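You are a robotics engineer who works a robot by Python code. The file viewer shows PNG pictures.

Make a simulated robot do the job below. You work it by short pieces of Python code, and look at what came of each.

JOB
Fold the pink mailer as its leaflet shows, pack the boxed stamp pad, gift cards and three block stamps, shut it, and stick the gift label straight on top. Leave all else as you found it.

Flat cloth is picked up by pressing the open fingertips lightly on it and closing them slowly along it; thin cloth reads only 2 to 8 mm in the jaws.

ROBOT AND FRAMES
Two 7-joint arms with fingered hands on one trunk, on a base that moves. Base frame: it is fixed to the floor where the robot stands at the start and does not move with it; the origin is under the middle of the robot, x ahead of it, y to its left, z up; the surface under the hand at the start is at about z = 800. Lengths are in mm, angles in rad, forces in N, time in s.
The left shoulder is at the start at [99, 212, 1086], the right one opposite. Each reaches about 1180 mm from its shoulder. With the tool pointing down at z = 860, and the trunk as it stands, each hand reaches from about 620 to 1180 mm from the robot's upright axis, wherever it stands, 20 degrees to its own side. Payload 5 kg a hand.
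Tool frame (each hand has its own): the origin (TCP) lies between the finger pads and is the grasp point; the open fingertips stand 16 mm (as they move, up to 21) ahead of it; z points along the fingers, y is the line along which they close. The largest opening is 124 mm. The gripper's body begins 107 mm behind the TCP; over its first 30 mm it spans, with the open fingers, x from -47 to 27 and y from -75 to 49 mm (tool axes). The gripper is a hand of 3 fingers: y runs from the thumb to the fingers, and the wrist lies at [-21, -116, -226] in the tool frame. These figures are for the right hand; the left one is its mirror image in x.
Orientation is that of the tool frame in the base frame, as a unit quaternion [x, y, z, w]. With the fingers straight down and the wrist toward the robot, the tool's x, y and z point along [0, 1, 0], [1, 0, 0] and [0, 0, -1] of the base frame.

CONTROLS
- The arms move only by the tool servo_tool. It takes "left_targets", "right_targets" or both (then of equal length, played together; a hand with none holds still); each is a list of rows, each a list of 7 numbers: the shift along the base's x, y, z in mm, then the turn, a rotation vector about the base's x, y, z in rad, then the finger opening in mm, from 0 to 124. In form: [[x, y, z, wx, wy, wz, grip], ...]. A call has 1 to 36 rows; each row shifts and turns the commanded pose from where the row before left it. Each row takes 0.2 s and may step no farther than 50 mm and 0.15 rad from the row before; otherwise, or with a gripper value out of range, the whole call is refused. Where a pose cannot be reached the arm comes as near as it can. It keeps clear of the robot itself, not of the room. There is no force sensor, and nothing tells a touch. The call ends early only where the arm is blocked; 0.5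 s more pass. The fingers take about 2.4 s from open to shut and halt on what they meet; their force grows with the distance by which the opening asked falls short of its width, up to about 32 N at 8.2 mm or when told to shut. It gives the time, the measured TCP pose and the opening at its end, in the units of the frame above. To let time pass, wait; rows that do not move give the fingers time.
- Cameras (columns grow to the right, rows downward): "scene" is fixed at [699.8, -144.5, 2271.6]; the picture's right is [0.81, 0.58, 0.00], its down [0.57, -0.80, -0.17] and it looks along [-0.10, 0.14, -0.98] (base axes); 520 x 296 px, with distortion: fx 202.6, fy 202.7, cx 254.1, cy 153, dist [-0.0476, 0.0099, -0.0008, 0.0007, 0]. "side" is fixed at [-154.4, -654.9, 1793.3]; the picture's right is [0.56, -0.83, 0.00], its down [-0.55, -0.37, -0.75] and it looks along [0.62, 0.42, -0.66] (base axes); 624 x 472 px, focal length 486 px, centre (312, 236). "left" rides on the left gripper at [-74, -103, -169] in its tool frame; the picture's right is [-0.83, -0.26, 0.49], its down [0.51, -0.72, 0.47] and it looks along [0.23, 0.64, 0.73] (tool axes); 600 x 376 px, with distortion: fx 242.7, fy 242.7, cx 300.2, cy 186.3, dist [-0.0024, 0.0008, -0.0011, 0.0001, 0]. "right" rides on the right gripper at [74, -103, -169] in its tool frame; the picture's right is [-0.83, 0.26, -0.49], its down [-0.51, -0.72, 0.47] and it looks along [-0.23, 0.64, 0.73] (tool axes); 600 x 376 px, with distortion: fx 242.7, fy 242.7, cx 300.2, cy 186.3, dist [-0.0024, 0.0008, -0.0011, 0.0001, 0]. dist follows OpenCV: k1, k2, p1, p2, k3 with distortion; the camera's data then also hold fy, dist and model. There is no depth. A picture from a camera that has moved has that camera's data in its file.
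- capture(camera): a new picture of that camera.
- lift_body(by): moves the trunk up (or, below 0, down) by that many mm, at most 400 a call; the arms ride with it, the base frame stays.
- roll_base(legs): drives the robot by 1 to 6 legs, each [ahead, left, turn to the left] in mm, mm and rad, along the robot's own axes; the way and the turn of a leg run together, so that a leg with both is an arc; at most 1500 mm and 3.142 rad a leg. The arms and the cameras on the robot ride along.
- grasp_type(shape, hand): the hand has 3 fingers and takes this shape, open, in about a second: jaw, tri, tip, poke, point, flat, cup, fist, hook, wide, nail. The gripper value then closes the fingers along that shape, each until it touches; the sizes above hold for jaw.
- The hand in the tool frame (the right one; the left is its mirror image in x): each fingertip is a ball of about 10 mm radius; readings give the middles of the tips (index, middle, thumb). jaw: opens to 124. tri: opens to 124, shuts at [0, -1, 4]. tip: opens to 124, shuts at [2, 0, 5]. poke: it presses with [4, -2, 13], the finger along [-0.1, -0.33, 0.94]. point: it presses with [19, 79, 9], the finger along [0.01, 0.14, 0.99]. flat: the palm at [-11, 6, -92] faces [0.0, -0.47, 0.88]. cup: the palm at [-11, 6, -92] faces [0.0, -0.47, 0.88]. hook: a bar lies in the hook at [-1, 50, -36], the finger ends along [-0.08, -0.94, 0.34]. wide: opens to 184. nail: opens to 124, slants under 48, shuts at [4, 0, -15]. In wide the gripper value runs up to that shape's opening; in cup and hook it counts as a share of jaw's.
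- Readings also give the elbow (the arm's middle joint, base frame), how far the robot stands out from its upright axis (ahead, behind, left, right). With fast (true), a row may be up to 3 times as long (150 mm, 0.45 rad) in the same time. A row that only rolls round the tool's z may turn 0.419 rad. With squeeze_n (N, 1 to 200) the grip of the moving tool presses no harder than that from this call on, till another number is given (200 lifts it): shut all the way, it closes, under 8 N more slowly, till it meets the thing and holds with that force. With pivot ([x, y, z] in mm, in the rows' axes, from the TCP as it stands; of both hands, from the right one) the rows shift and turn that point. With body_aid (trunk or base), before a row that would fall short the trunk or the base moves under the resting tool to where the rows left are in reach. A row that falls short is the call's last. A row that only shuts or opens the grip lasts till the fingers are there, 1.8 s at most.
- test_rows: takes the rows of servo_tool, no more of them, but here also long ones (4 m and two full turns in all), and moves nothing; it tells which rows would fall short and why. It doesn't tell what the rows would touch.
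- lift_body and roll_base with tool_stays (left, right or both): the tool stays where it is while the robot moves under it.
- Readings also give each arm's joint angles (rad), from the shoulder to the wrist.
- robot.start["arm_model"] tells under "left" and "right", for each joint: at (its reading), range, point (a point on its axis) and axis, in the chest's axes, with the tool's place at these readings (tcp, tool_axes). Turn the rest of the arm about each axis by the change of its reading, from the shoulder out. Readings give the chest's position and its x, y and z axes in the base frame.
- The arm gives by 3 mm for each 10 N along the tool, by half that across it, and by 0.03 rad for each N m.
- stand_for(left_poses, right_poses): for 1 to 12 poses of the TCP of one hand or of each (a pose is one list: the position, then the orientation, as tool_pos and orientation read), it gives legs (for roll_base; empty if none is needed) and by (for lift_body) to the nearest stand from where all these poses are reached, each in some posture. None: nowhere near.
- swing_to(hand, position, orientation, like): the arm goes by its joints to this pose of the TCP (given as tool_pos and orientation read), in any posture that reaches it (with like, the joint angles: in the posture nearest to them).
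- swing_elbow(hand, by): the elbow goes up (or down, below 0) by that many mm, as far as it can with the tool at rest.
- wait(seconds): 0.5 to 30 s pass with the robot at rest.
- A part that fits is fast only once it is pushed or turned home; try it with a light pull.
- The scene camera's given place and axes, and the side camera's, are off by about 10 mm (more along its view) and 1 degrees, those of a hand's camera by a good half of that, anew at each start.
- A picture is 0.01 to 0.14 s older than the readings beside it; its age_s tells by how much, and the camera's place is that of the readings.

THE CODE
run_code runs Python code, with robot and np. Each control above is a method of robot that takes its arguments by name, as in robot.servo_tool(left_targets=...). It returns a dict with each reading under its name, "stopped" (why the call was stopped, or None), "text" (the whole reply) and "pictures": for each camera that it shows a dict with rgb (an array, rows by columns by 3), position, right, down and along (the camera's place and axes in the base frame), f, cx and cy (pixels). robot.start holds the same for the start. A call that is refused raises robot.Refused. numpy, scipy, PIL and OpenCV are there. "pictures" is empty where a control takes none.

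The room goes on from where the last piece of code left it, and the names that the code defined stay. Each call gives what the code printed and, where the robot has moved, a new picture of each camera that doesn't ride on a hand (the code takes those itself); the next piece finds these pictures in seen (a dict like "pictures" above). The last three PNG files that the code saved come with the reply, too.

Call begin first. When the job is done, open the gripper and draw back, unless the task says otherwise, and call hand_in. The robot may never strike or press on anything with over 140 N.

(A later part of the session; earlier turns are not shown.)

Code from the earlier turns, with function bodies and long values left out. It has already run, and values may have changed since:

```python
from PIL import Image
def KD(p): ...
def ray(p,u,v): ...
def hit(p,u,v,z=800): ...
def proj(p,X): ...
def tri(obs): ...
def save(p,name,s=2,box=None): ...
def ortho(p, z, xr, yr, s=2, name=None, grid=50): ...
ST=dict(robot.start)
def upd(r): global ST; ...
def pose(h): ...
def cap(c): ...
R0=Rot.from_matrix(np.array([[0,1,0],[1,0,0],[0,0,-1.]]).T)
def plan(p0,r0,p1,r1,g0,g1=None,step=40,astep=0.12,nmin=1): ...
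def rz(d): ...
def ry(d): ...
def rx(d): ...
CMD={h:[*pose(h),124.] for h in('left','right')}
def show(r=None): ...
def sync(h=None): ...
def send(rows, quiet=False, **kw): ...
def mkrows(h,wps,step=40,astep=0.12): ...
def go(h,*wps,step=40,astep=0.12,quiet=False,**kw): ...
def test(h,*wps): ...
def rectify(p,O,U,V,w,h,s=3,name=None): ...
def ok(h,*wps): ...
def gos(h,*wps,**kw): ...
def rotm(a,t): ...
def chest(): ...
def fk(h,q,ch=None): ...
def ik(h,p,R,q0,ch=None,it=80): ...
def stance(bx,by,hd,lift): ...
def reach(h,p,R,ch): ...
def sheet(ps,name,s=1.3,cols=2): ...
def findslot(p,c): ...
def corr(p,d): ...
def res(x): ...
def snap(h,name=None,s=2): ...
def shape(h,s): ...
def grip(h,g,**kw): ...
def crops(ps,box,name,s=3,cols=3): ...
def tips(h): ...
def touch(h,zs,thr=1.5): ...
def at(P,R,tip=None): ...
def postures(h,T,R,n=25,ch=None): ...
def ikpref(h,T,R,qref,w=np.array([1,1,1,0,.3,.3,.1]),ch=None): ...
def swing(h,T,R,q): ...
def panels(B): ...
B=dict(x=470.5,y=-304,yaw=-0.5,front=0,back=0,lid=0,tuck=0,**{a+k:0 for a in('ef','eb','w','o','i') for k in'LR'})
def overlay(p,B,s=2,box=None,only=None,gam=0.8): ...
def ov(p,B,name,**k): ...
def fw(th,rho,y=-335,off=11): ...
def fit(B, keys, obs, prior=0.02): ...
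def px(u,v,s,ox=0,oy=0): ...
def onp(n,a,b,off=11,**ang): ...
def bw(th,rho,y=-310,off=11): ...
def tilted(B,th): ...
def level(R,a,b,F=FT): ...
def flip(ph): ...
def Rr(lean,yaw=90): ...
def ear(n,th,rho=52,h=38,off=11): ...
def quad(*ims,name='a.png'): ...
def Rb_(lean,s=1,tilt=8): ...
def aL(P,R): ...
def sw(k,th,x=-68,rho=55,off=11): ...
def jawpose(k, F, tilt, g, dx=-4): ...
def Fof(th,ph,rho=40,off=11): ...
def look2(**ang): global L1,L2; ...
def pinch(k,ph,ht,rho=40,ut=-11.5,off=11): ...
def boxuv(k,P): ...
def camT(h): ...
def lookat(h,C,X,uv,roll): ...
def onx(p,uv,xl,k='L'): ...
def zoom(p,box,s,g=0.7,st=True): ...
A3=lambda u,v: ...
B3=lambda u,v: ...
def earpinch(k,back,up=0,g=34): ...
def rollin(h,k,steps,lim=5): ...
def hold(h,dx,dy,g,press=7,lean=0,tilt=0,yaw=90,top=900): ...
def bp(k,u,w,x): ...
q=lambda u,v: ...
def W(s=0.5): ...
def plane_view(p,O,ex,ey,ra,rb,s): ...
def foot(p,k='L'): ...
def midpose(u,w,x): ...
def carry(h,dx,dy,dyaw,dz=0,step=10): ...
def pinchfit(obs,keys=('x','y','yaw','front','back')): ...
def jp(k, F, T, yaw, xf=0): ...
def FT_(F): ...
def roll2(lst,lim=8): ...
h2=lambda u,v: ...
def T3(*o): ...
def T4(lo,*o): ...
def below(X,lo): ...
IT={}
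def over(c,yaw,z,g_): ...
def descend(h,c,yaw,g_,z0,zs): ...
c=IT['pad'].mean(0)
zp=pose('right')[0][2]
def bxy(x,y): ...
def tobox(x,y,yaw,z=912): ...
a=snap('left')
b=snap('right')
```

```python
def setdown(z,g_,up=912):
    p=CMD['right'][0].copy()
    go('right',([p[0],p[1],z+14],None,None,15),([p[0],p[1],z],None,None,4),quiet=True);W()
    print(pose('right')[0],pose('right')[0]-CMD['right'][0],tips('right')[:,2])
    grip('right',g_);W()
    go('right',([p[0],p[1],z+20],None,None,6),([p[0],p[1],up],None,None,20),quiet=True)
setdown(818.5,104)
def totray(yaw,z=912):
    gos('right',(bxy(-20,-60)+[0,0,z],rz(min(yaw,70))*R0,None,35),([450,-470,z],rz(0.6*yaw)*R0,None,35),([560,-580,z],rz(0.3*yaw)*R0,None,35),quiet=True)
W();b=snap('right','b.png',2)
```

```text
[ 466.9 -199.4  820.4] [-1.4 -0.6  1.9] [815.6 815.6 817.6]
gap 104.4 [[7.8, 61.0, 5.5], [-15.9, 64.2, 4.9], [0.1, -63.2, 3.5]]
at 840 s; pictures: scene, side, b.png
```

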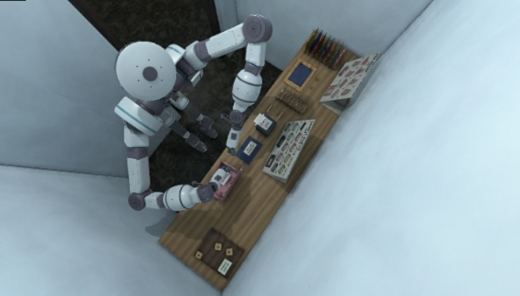

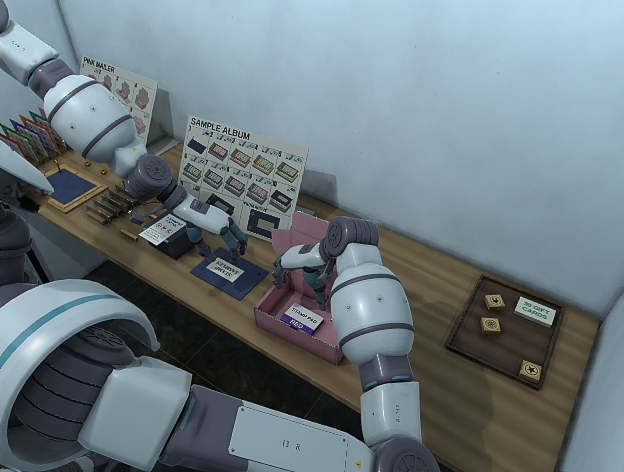

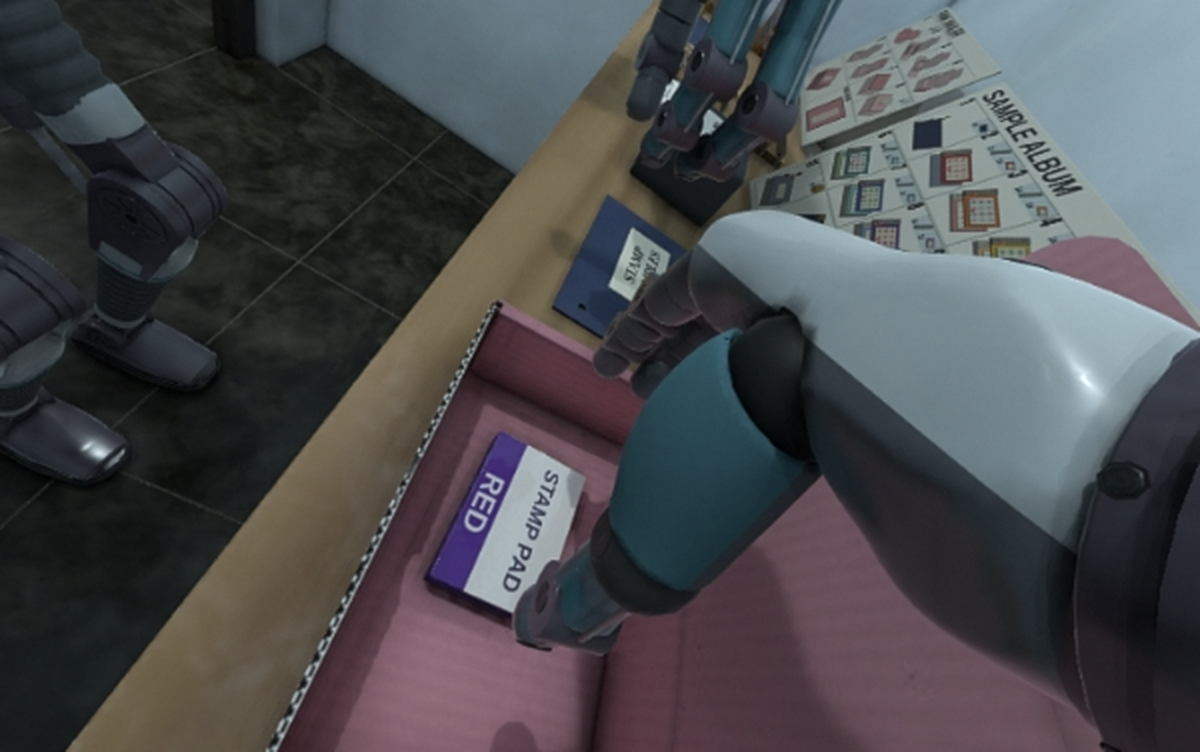

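```python
totray(88)
c=IT['cards'].mean(0)
gos('right',over([720,-660],5,905,62)+(35,),quiet=True)
descend('right',c+[-2,2,0],2,62,832,(826,822,820))
print(tips('right'),ST['stands out'])
b=snap('right','b.png',2)
```

```text
z 832 [ 823.8 -677.2  833.9] [829.2 829.  830.7]
z 826 err -0.8 [820.5 820.3 822. ]
z 822 err 1.1 [818.3 818.1 819.9]
z 820 err 0.5 [815.8 815.6 817.3]
[[ 864.9 -667.   815.8]
 [ 866.1 -690.2  815.6]
 [ 782.5 -678.4  817.3]] [1026.0, 261.0, 555.0, 764.0]
at 851 s; pictures: scene, side, b.png
```

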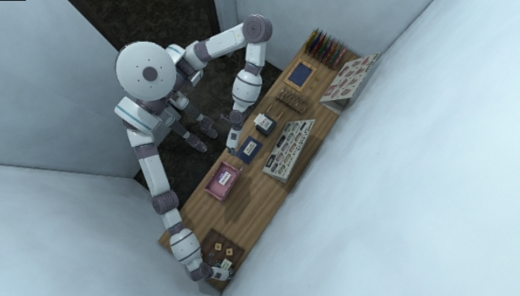

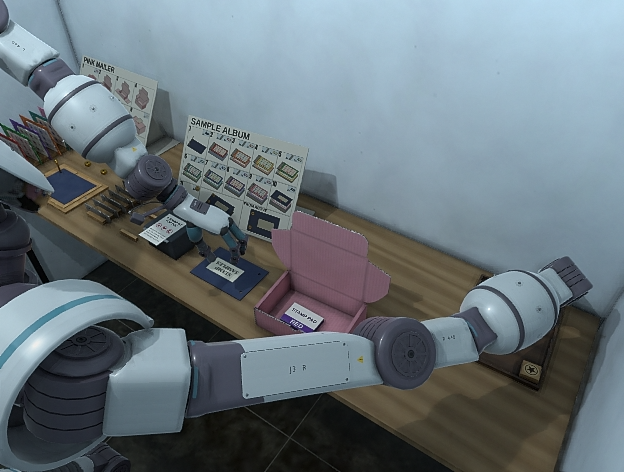

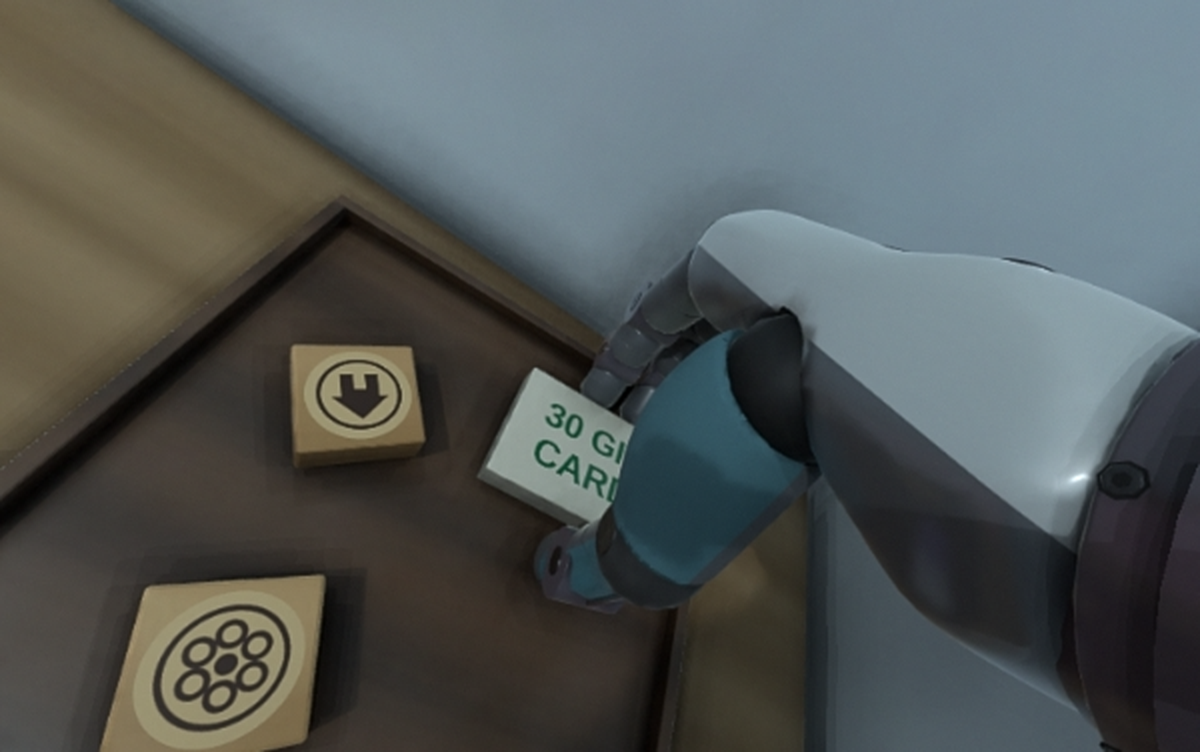

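```python
grip('right',0,squeeze_n=8);W();zp=pose('right')[0][2];print(zp,tips('right'))
p=CMD['right'][0].copy()
go('right',(p+[-1,0,16],None,None,6),(p+[-15,0,90],None,None,15),quiet=True);W()
print(ST['right_finger_gap'],ST['right_fingertips'])
b=snap('right','b.png',2)
print(ok('right',([560,-580,912],rz(5)*R0),([440,-470,912],rz(10)*R0),(bxy(-25,-42)+[0,0,912],rz(5)*R0),(bxy(-10,18)+[0,0,912],rz(0)*R0),(bxy(-10,18)+[0,0,830],rz(0)*R0)))
```

```text
gap 50.8 [[7.8, 33.8, 4.6], [-15.4, 34.6, 4.5], [-0.1, -36.4, 2.7]]
820.9 [[ 857.8 -667.8  816.3]
 [ 859.4 -690.9  816.6]
 [ 786.8 -676.9  816.4]]
50.1 [[7.8, 33.8, 4.6], [-15.4, 34.6, 4.5], [1.1, -37.5, 4.4]]
True
at 856 s; pictures: scene, side, b.png
```

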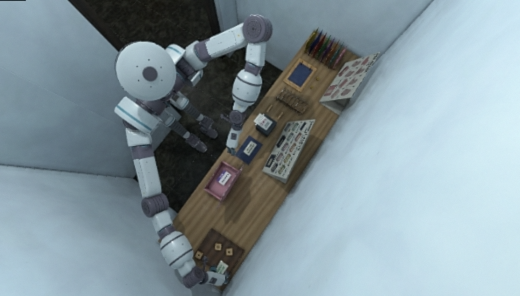

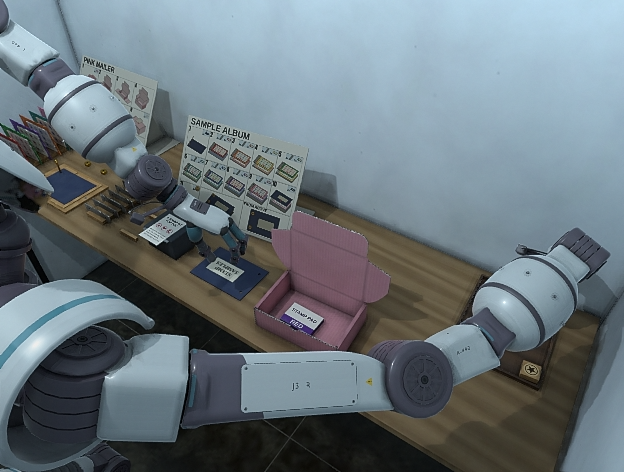

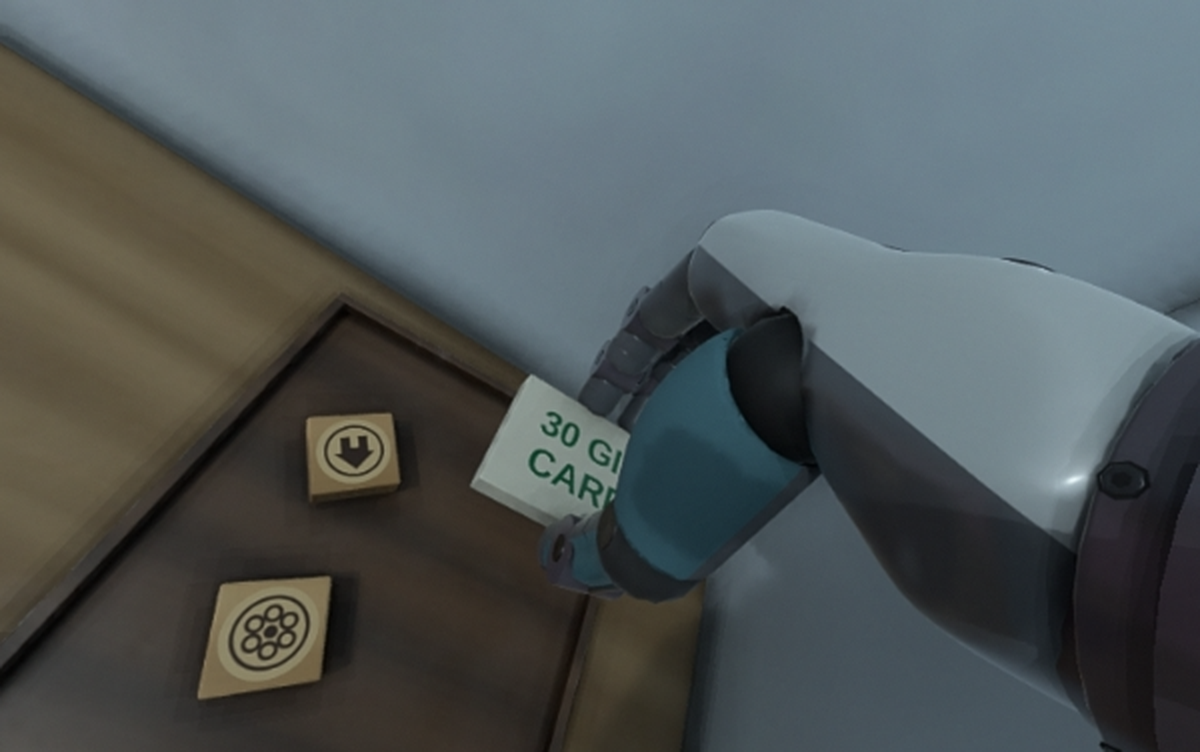

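```python
gos('right',([560,-580,912],rz(5)*R0,None,35),([440,-470,912],rz(10)*R0,None,35),(bxy(-25,-42)+[0,0,912],rz(5)*R0,None,30),(bxy(-12,18)+[0,0,912],rz(B['yaw'])*R0,None,20),(bxy(-9,18)+[0,0,880],rz(B['yaw'])*R0,None,10),quiet=True);W()
print(pose('right')[0],ST['stands out'],ST['right_elbow'])
a=snap('left');b=snap('right')
quad(overlay(b,B,s=1.5),overlay(a,B,s=1.5))
Image.fromarray(zoom(a,(200,0,420,260),4)).save('b.png')
```

```text
[ 463.3 -199.8  880.3] [661.0, 261.0, 555.0, 679.0] [123.7, -588.4, 989.2]
at 863 s; pictures: scene, side, a.png, b.png
```

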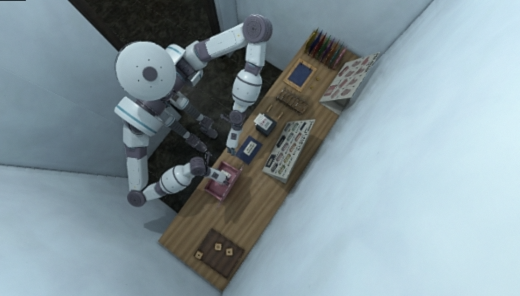

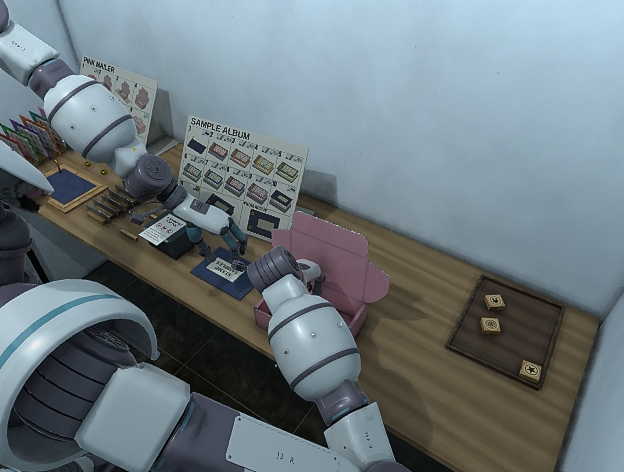

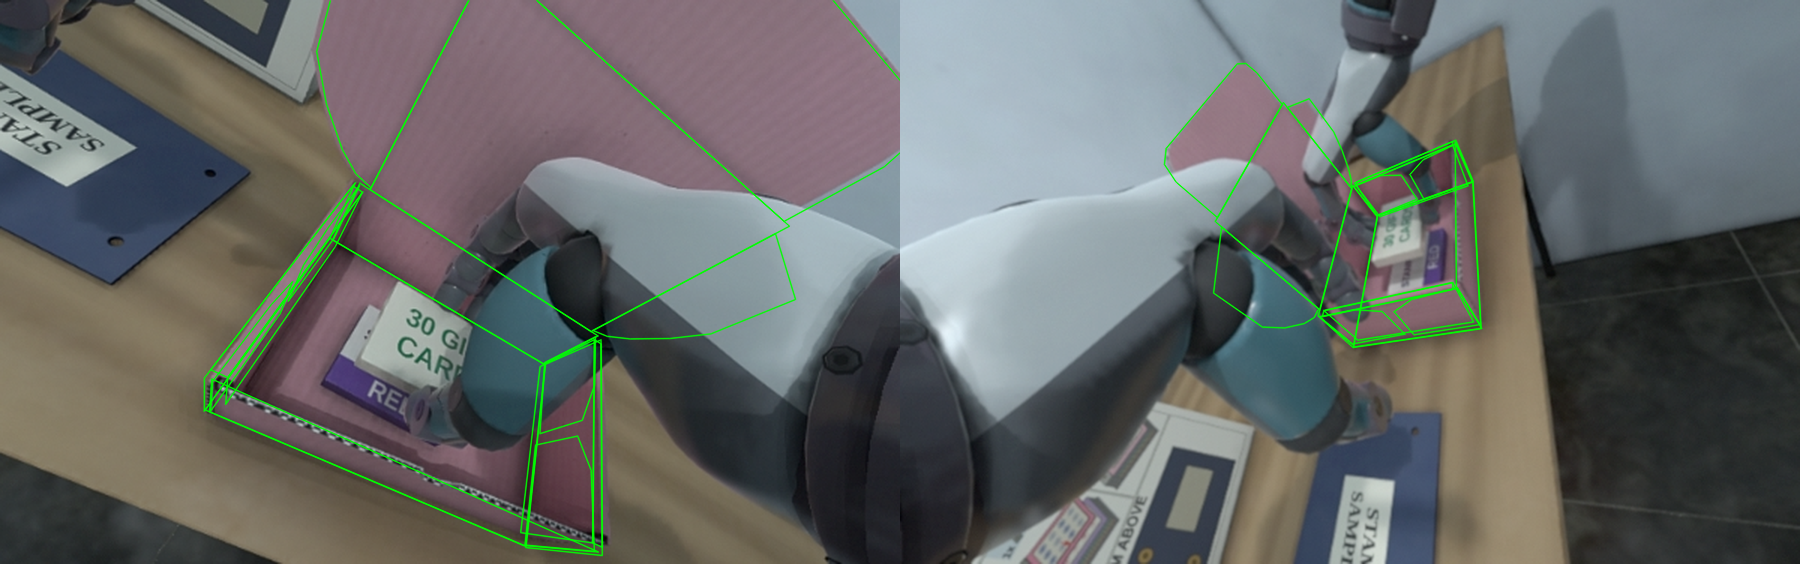

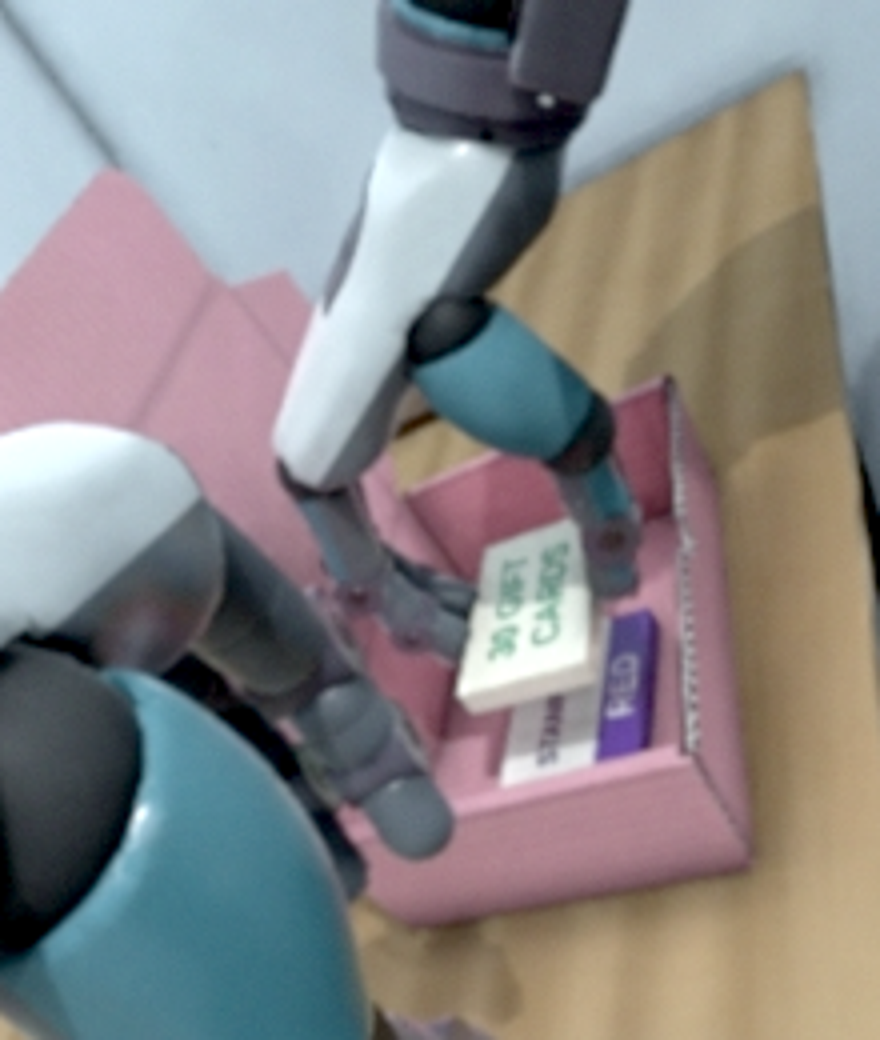

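```python
setdown(831,60);W()
a=snap('left');b=snap('right')
quad(overlay(b,B,s=1.5,only=['base','back']),overlay(a,B,s=1.5,only=['base','back','lid']))
```

```text
[ 466.3 -198.5  834.5] [1.  0.4 3.5] [830.  829.8 830.3]
gap 61.4 [[7.9, 40.2, 4.4], [-14.8, 42.7, 5.3], [-0.9, -41.9, 4.0]]
at 869 s; pictures: scene, side, a.png
```

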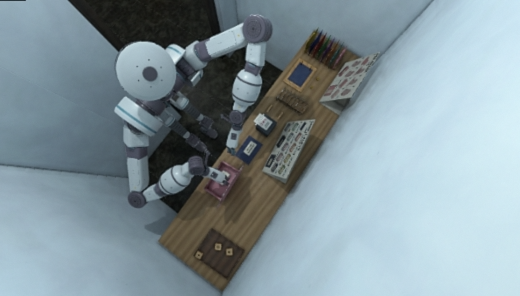

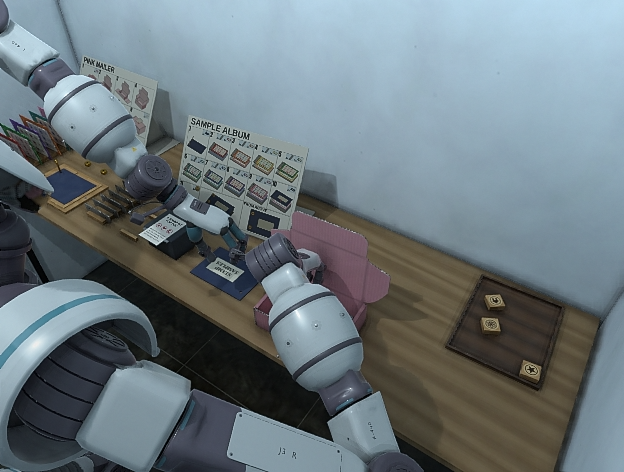

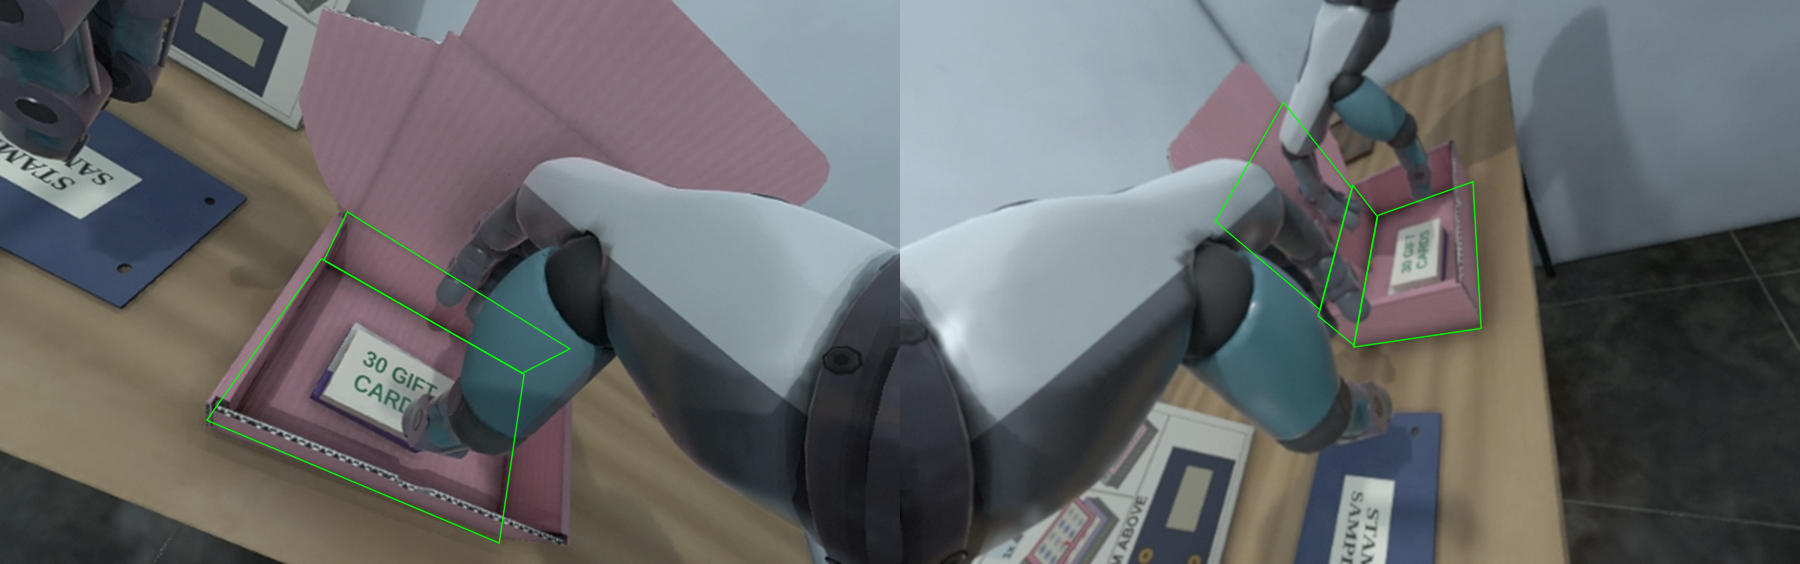

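```python
gos('left',([400,55,965],rz(-60)*ry(-10)*R0,40,30),quiet=True)
def totray0(z=912):
    gos('right',(bxy(-25,-50)+[0,0,z],rz(5)*R0,None,30),([440,-470,z],rz(10)*R0,None,35),([560,-560,z],rz(15)*R0,None,35),quiet=True)
def tobox0(x,y,z=912):
    gos('right',([560,-560,z],rz(12)*R0,None,35),([440,-470,z],rz(8)*R0,None,35),(bxy(-25,min(y-50,-60))+[0,0,z],rz(5)*R0,None,30),(bxy(x,y)+[0,0,z],rz(B['yaw'])*R0,None,20),quiet=True);W()
    e=pose('right')[0]-CMD['right'][0];print(e,ST['stands out'],ST['right_finger_gap'])
def pickstamp(k,yaw,zs=(826,822,821)):
    c=IT[k].mean(0)+rz(yaw).apply([0,2,0])
    descend('right',c,yaw,54,836,zs)
    print(tips('right'))
    grip('right',0,squeeze_n=8);W();zp=pose('right')[0][2];print(zp)
    p=CMD['right'][0].copy()
    go('right',(p+[0,0,16],None,None,6),(p+[0,0,90],None,None,15),quiet=True);W()
    print(ST['right_finger_gap'],ST['right_fingertips']);return zp
totray0()
zp=pickstamp('flower',28.3)
b=snap('right','b.png',2)
```

```text
z 836 [ 712.9 -598.9  835.8] [830.8 830.8 832. ]
z 826 err 0.2 [821.2 821.2 822.4]
z 822 err -0.2 [816.8 818.5 818. ]
z 821 err -0.3 [815.7 817.4 816.9]
[[ 740.7 -576.   815.7]
 [ 753.2 -596.1  817.4]
 [ 679.4 -618.2  816.9]]
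gap 35.3 [[8.1, 23.6, 4.8], [-14.4, 25.5, 5.0], [-0.9, -33.4, 4.5]]
820.7
34.6 [[9.1, 24.2, 4.6], [-14.4, 25.5, 5.0], [0.3, -31.8, 3.1]]
at 885 s; pictures: scene, side, b.png
```

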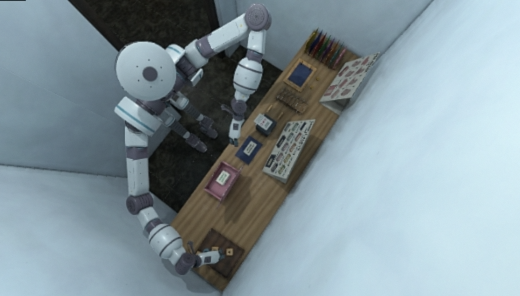

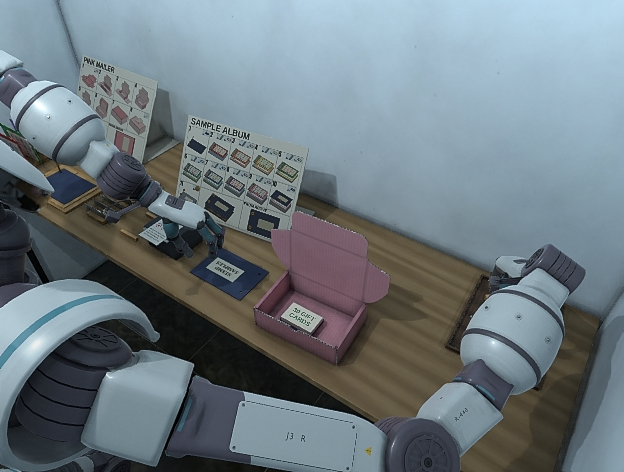

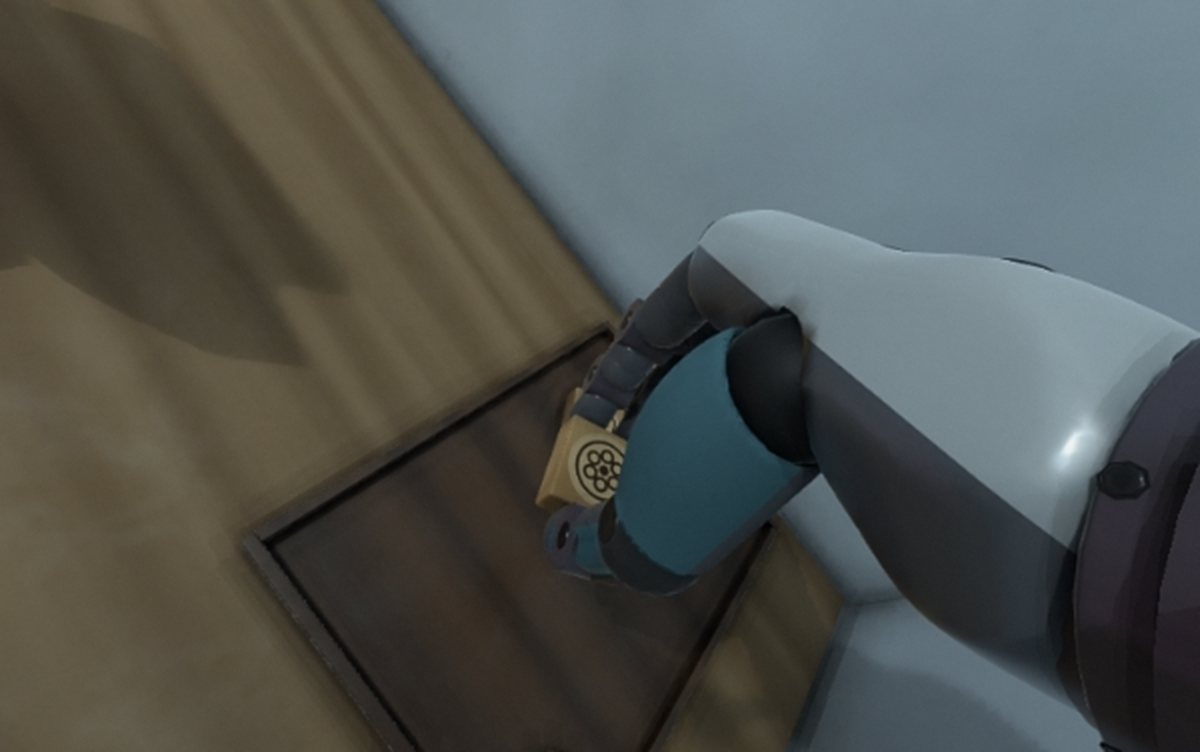

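```python
tobox0(-5,-54)
setdown(818.5,52);W()
b1=snap('right')
totray0()
gos('right',over([720,-580],30,905,54)+(35,),quiet=True)
zp=pickstamp('house',37.3)
b=snap('right')
quad(overlay(b1,B,s=1.5,only=['base','back']),overlay(b,None,s=1.5))
```

```text
[-1.9  0.1  1.1] [661.0, 261.0, 635.0, 725.0] 34.6
[ 471.1 -271.6  818.8] [-0.2 -0.9  0.3] [813.9 814.1 814.5]
gap 55.6 [[8.5, 37.8, 4.1], [-14.8, 35.4, 5.6], [-0.4, -38.7, 3.6]]
z 836 [ 793.4 -580.8  835.3] [830.2 830.3 832.1]
z 826 err -0.7 [820.2 820.3 822.1]
z 822 err -1.3 [815.6 815.7 817.5]
z 821 err -1.0 [815.  815.2 816.7]
[[ 816.2 -552.5  815. ]
 [ 830.5 -570.3  815.2]
 [ 762.5 -603.6  816.7]]
gap 36.0 [[8.9, 25.8, 5.0], [-14.7, 25.4, 4.6], [-0.1, -30.0, 3.1]]
820.1
35.4 [[8.9, 25.8, 5.0], [-16.4, 25.0, 5.2], [-0.1, -30.0, 3.1]]
at 912 s; pictures: scene, side, a.png
```

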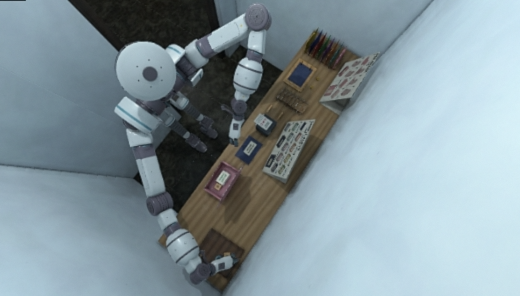

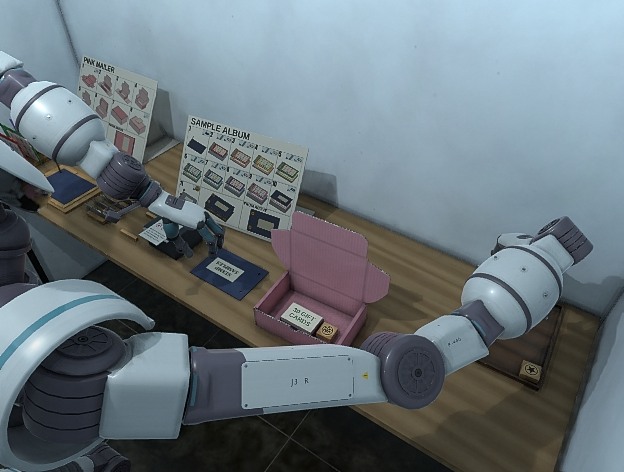

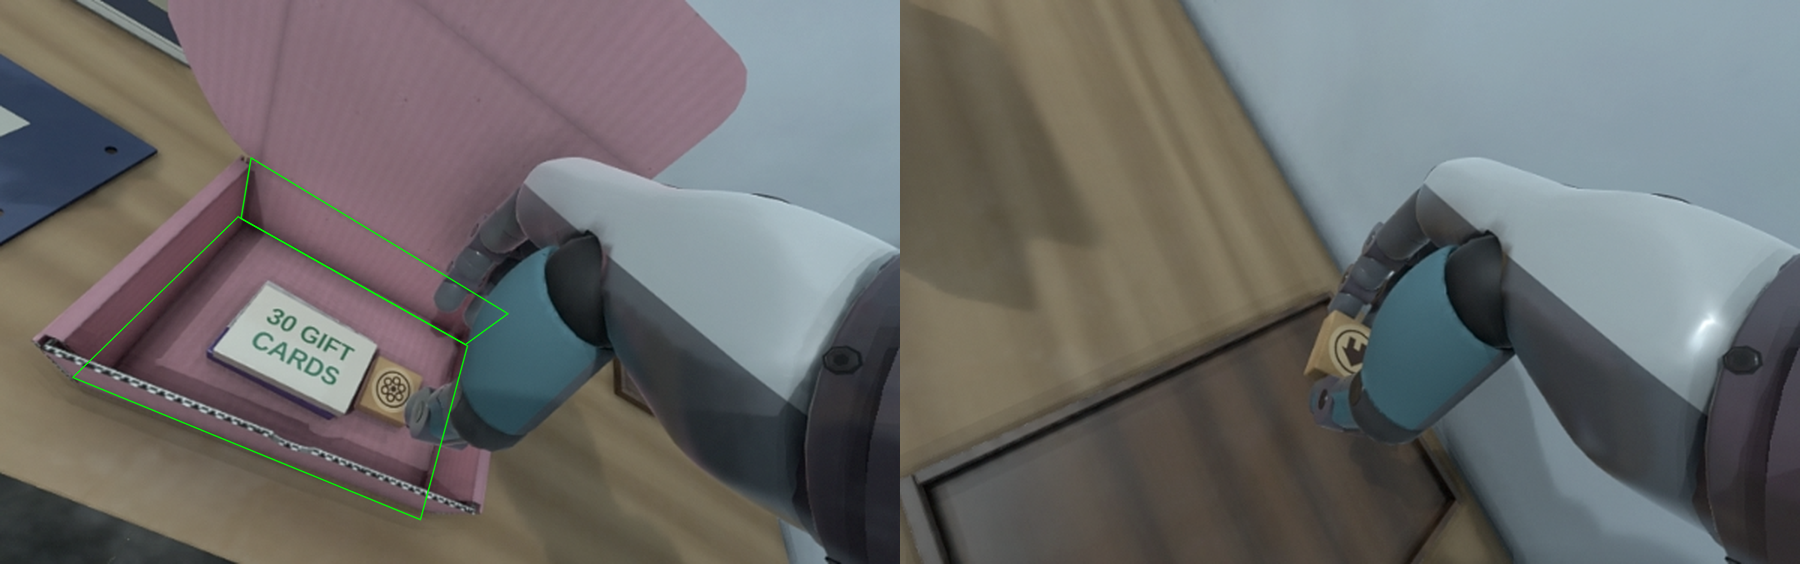

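```python
cc=np.array([hit(b1,*px(u,v,1.5,0,0),831) for u,v in ((268,283),(378,345),(344,413),(220,352))])
loc=rz(-B['yaw']).apply(cc-[B['x'],B['y'],0]);print(loc,loc.mean(0));cm=loc.mean(0)
tobox0(cm[0]+3,cm[1]+24)
setdown(846.5,52);W()
b1=snap('right')
totray0()
c=IT['star'].mean(0)
gos('right',over([630,-690],8,900,54)+(30,),over([c[0]-8,c[1]-30],-10,872,54)+(15,),quiet=True);W()
b=snap('right');print(ST['stands out'])
quad(overlay(b1,B,s=1.5,only=['base','back']),overlay(b,None,s=1.5))
Image.fromarray(ortho(b,813,(590,690),(-770,-670),8,None,20)).save('b.png')
```

```text
[[ 18.9  59.3 831. ]
 [ 16.1 -30.5 831. ]
 [-38.8 -28.8 831. ]
 [-36.9  56.3 831. ]] [-10.2  14.1 831. ]
[-1.4 -0.9 -1.8] [657.0, 261.0, 637.0, 652.0] 35.1
[ 464.7 -179.7  846.6] [-1.8 -1.   0.1] [842.3 843.2 843.3]
gap 52.0 [[8.7, 34.8, 4.6], [-15.6, 36.6, 4.8], [-0.4, -36.8, 4.2]]
[825.0, 262.0, 636.0, 811.0]
at 931 s; pictures: scene, side, a.png, b.png
```

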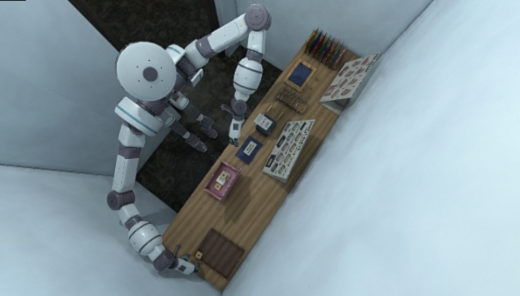

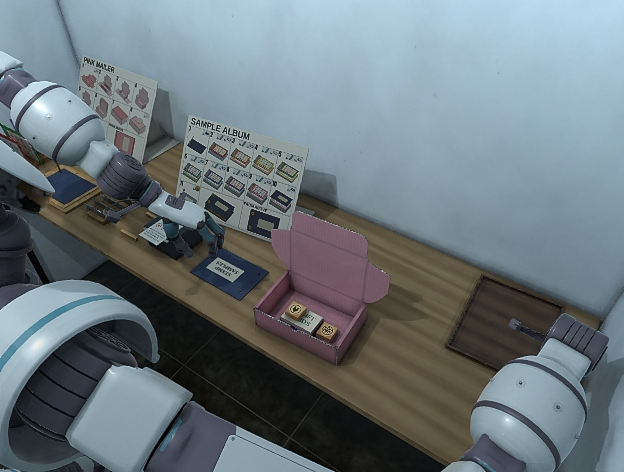

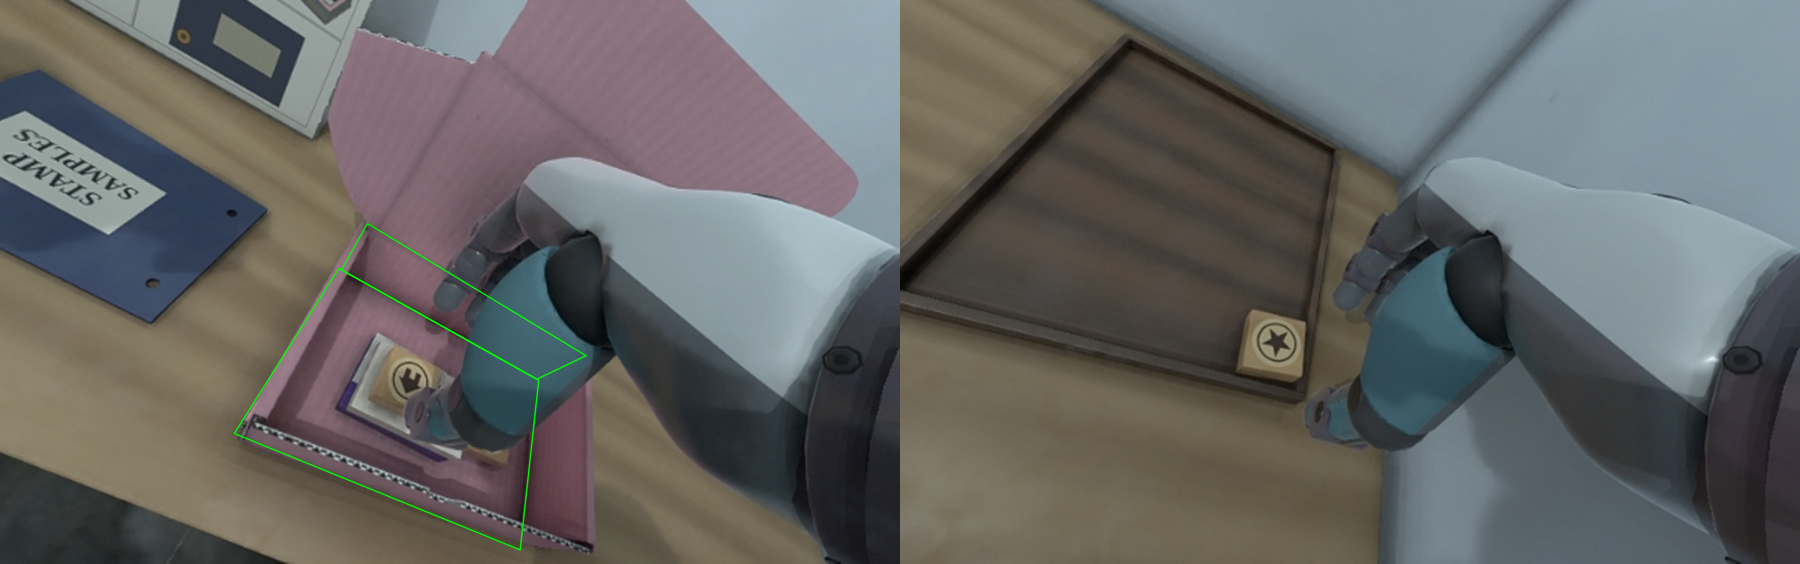

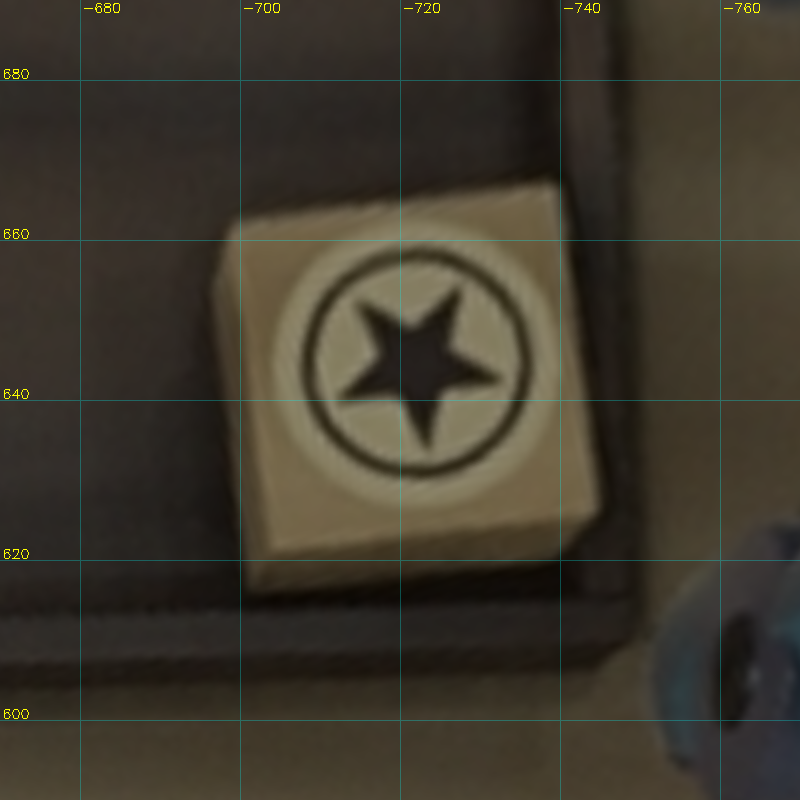

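```python
go('right',over([c[0],c[1]],7.5,880,54)+(15,),quiet=True)
zp=pickstamp('star',7.5,zs=(830,828,826.5))
b=snap('right','b.png',2)
```

```text
z 836 [ 638.  -716.9  834.7] [830.3 830.2 830.4]
z 830 err -2.1 [823.4 823.4 823.7]
z 828 err -1.4 [822.2 822.1 822.3]
z 826.5 err -0.6 [821.5 821.4 821.6]
[[ 671.4 -701.7  821.5]
 [ 676.  -726.   821.4]
 [ 600.8 -720.6  821.6]]
gap 38.5 [[9.2, 27.4, 3.8], [-15.3, 28.0, 4.3], [-0.3, -28.8, 3.2]]
826.1
37.6 [[9.2, 27.4, 3.8], [-15.3, 28.0, 4.3], [-0.3, -28.8, 3.2]]
at 942 s; pictures: scene, side, b.png
```

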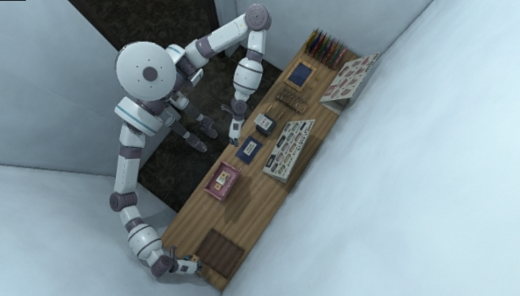

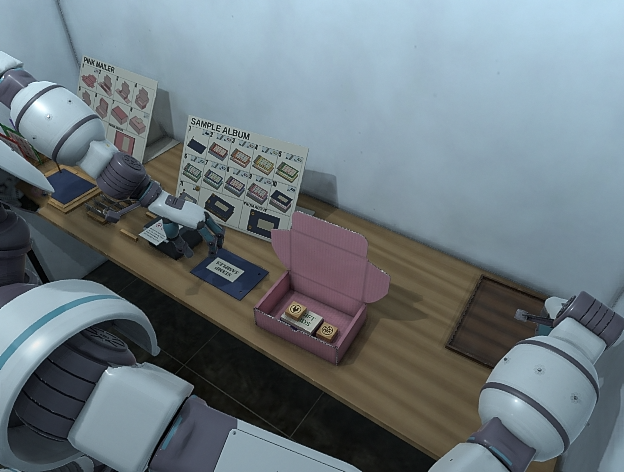

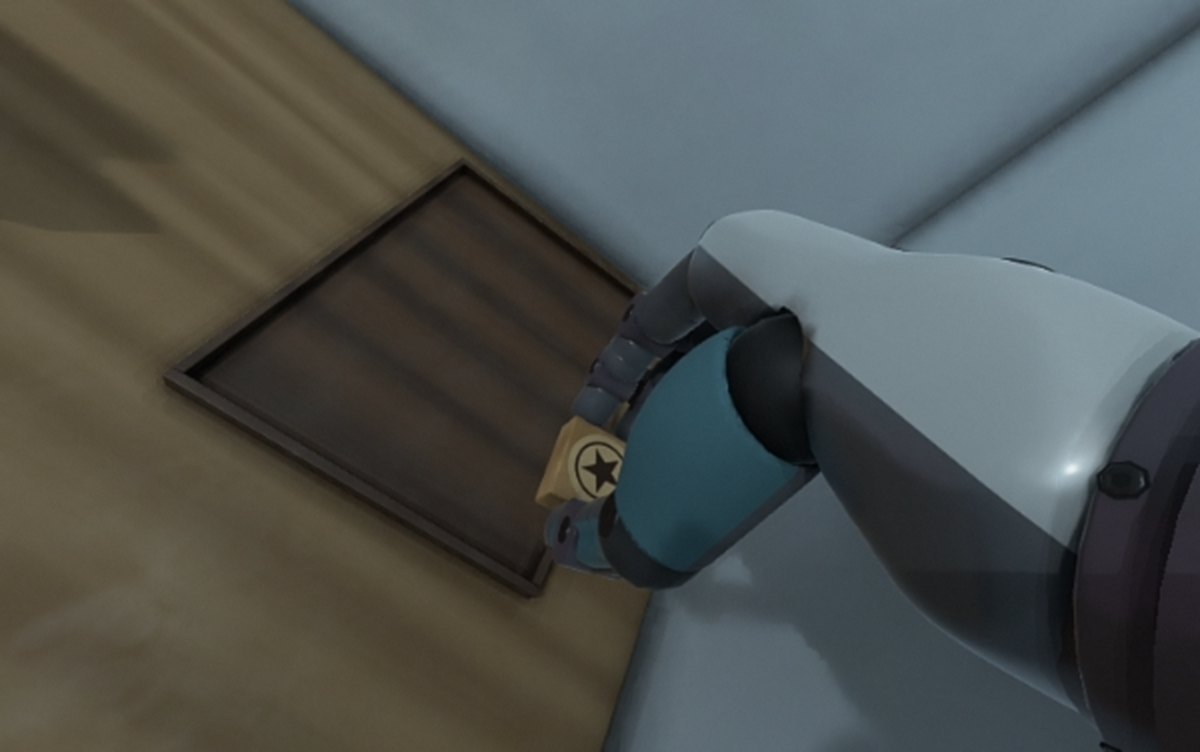

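```python
tobox0(cm[0]+2,cm[1]-21)
setdown(852,52);W()
gos('right',(bxy(-25,-70)+[0,0,935],rz(20)*R0,None,30),([470,-380,955],rz(55)*ry(-5)*R0,40,30),quiet=True)
gos('left',([460,-50,960],rz(-60)*ry(-10)*R0,40,30),quiet=True);W()
a=snap('left');b=snap('right')
Image.fromarray(overlay(b,B,s=2.5,only=['base','lid','wL','wR','tuck','front'])).save('b.png')
Image.fromarray(overlay(a,B,s=2.5,only=['base','lid','wL','wR','tuck','front'])).save('a.png')
```

```text
[-2.1 -1.5 -1. ] [658.0, 261.0, 637.0, 684.0] 36.4
[ 464.6 -225.3  851.7] [-2.2 -1.6 -0.3] [846.8 848.1 848.2]
gap 52.0 [[7.7, 36.2, 5.1], [-15.2, 35.1, 3.8], [-1.1, -36.7, 3.7]]
at 958 s; pictures: scene, side, b.png, a.png
```

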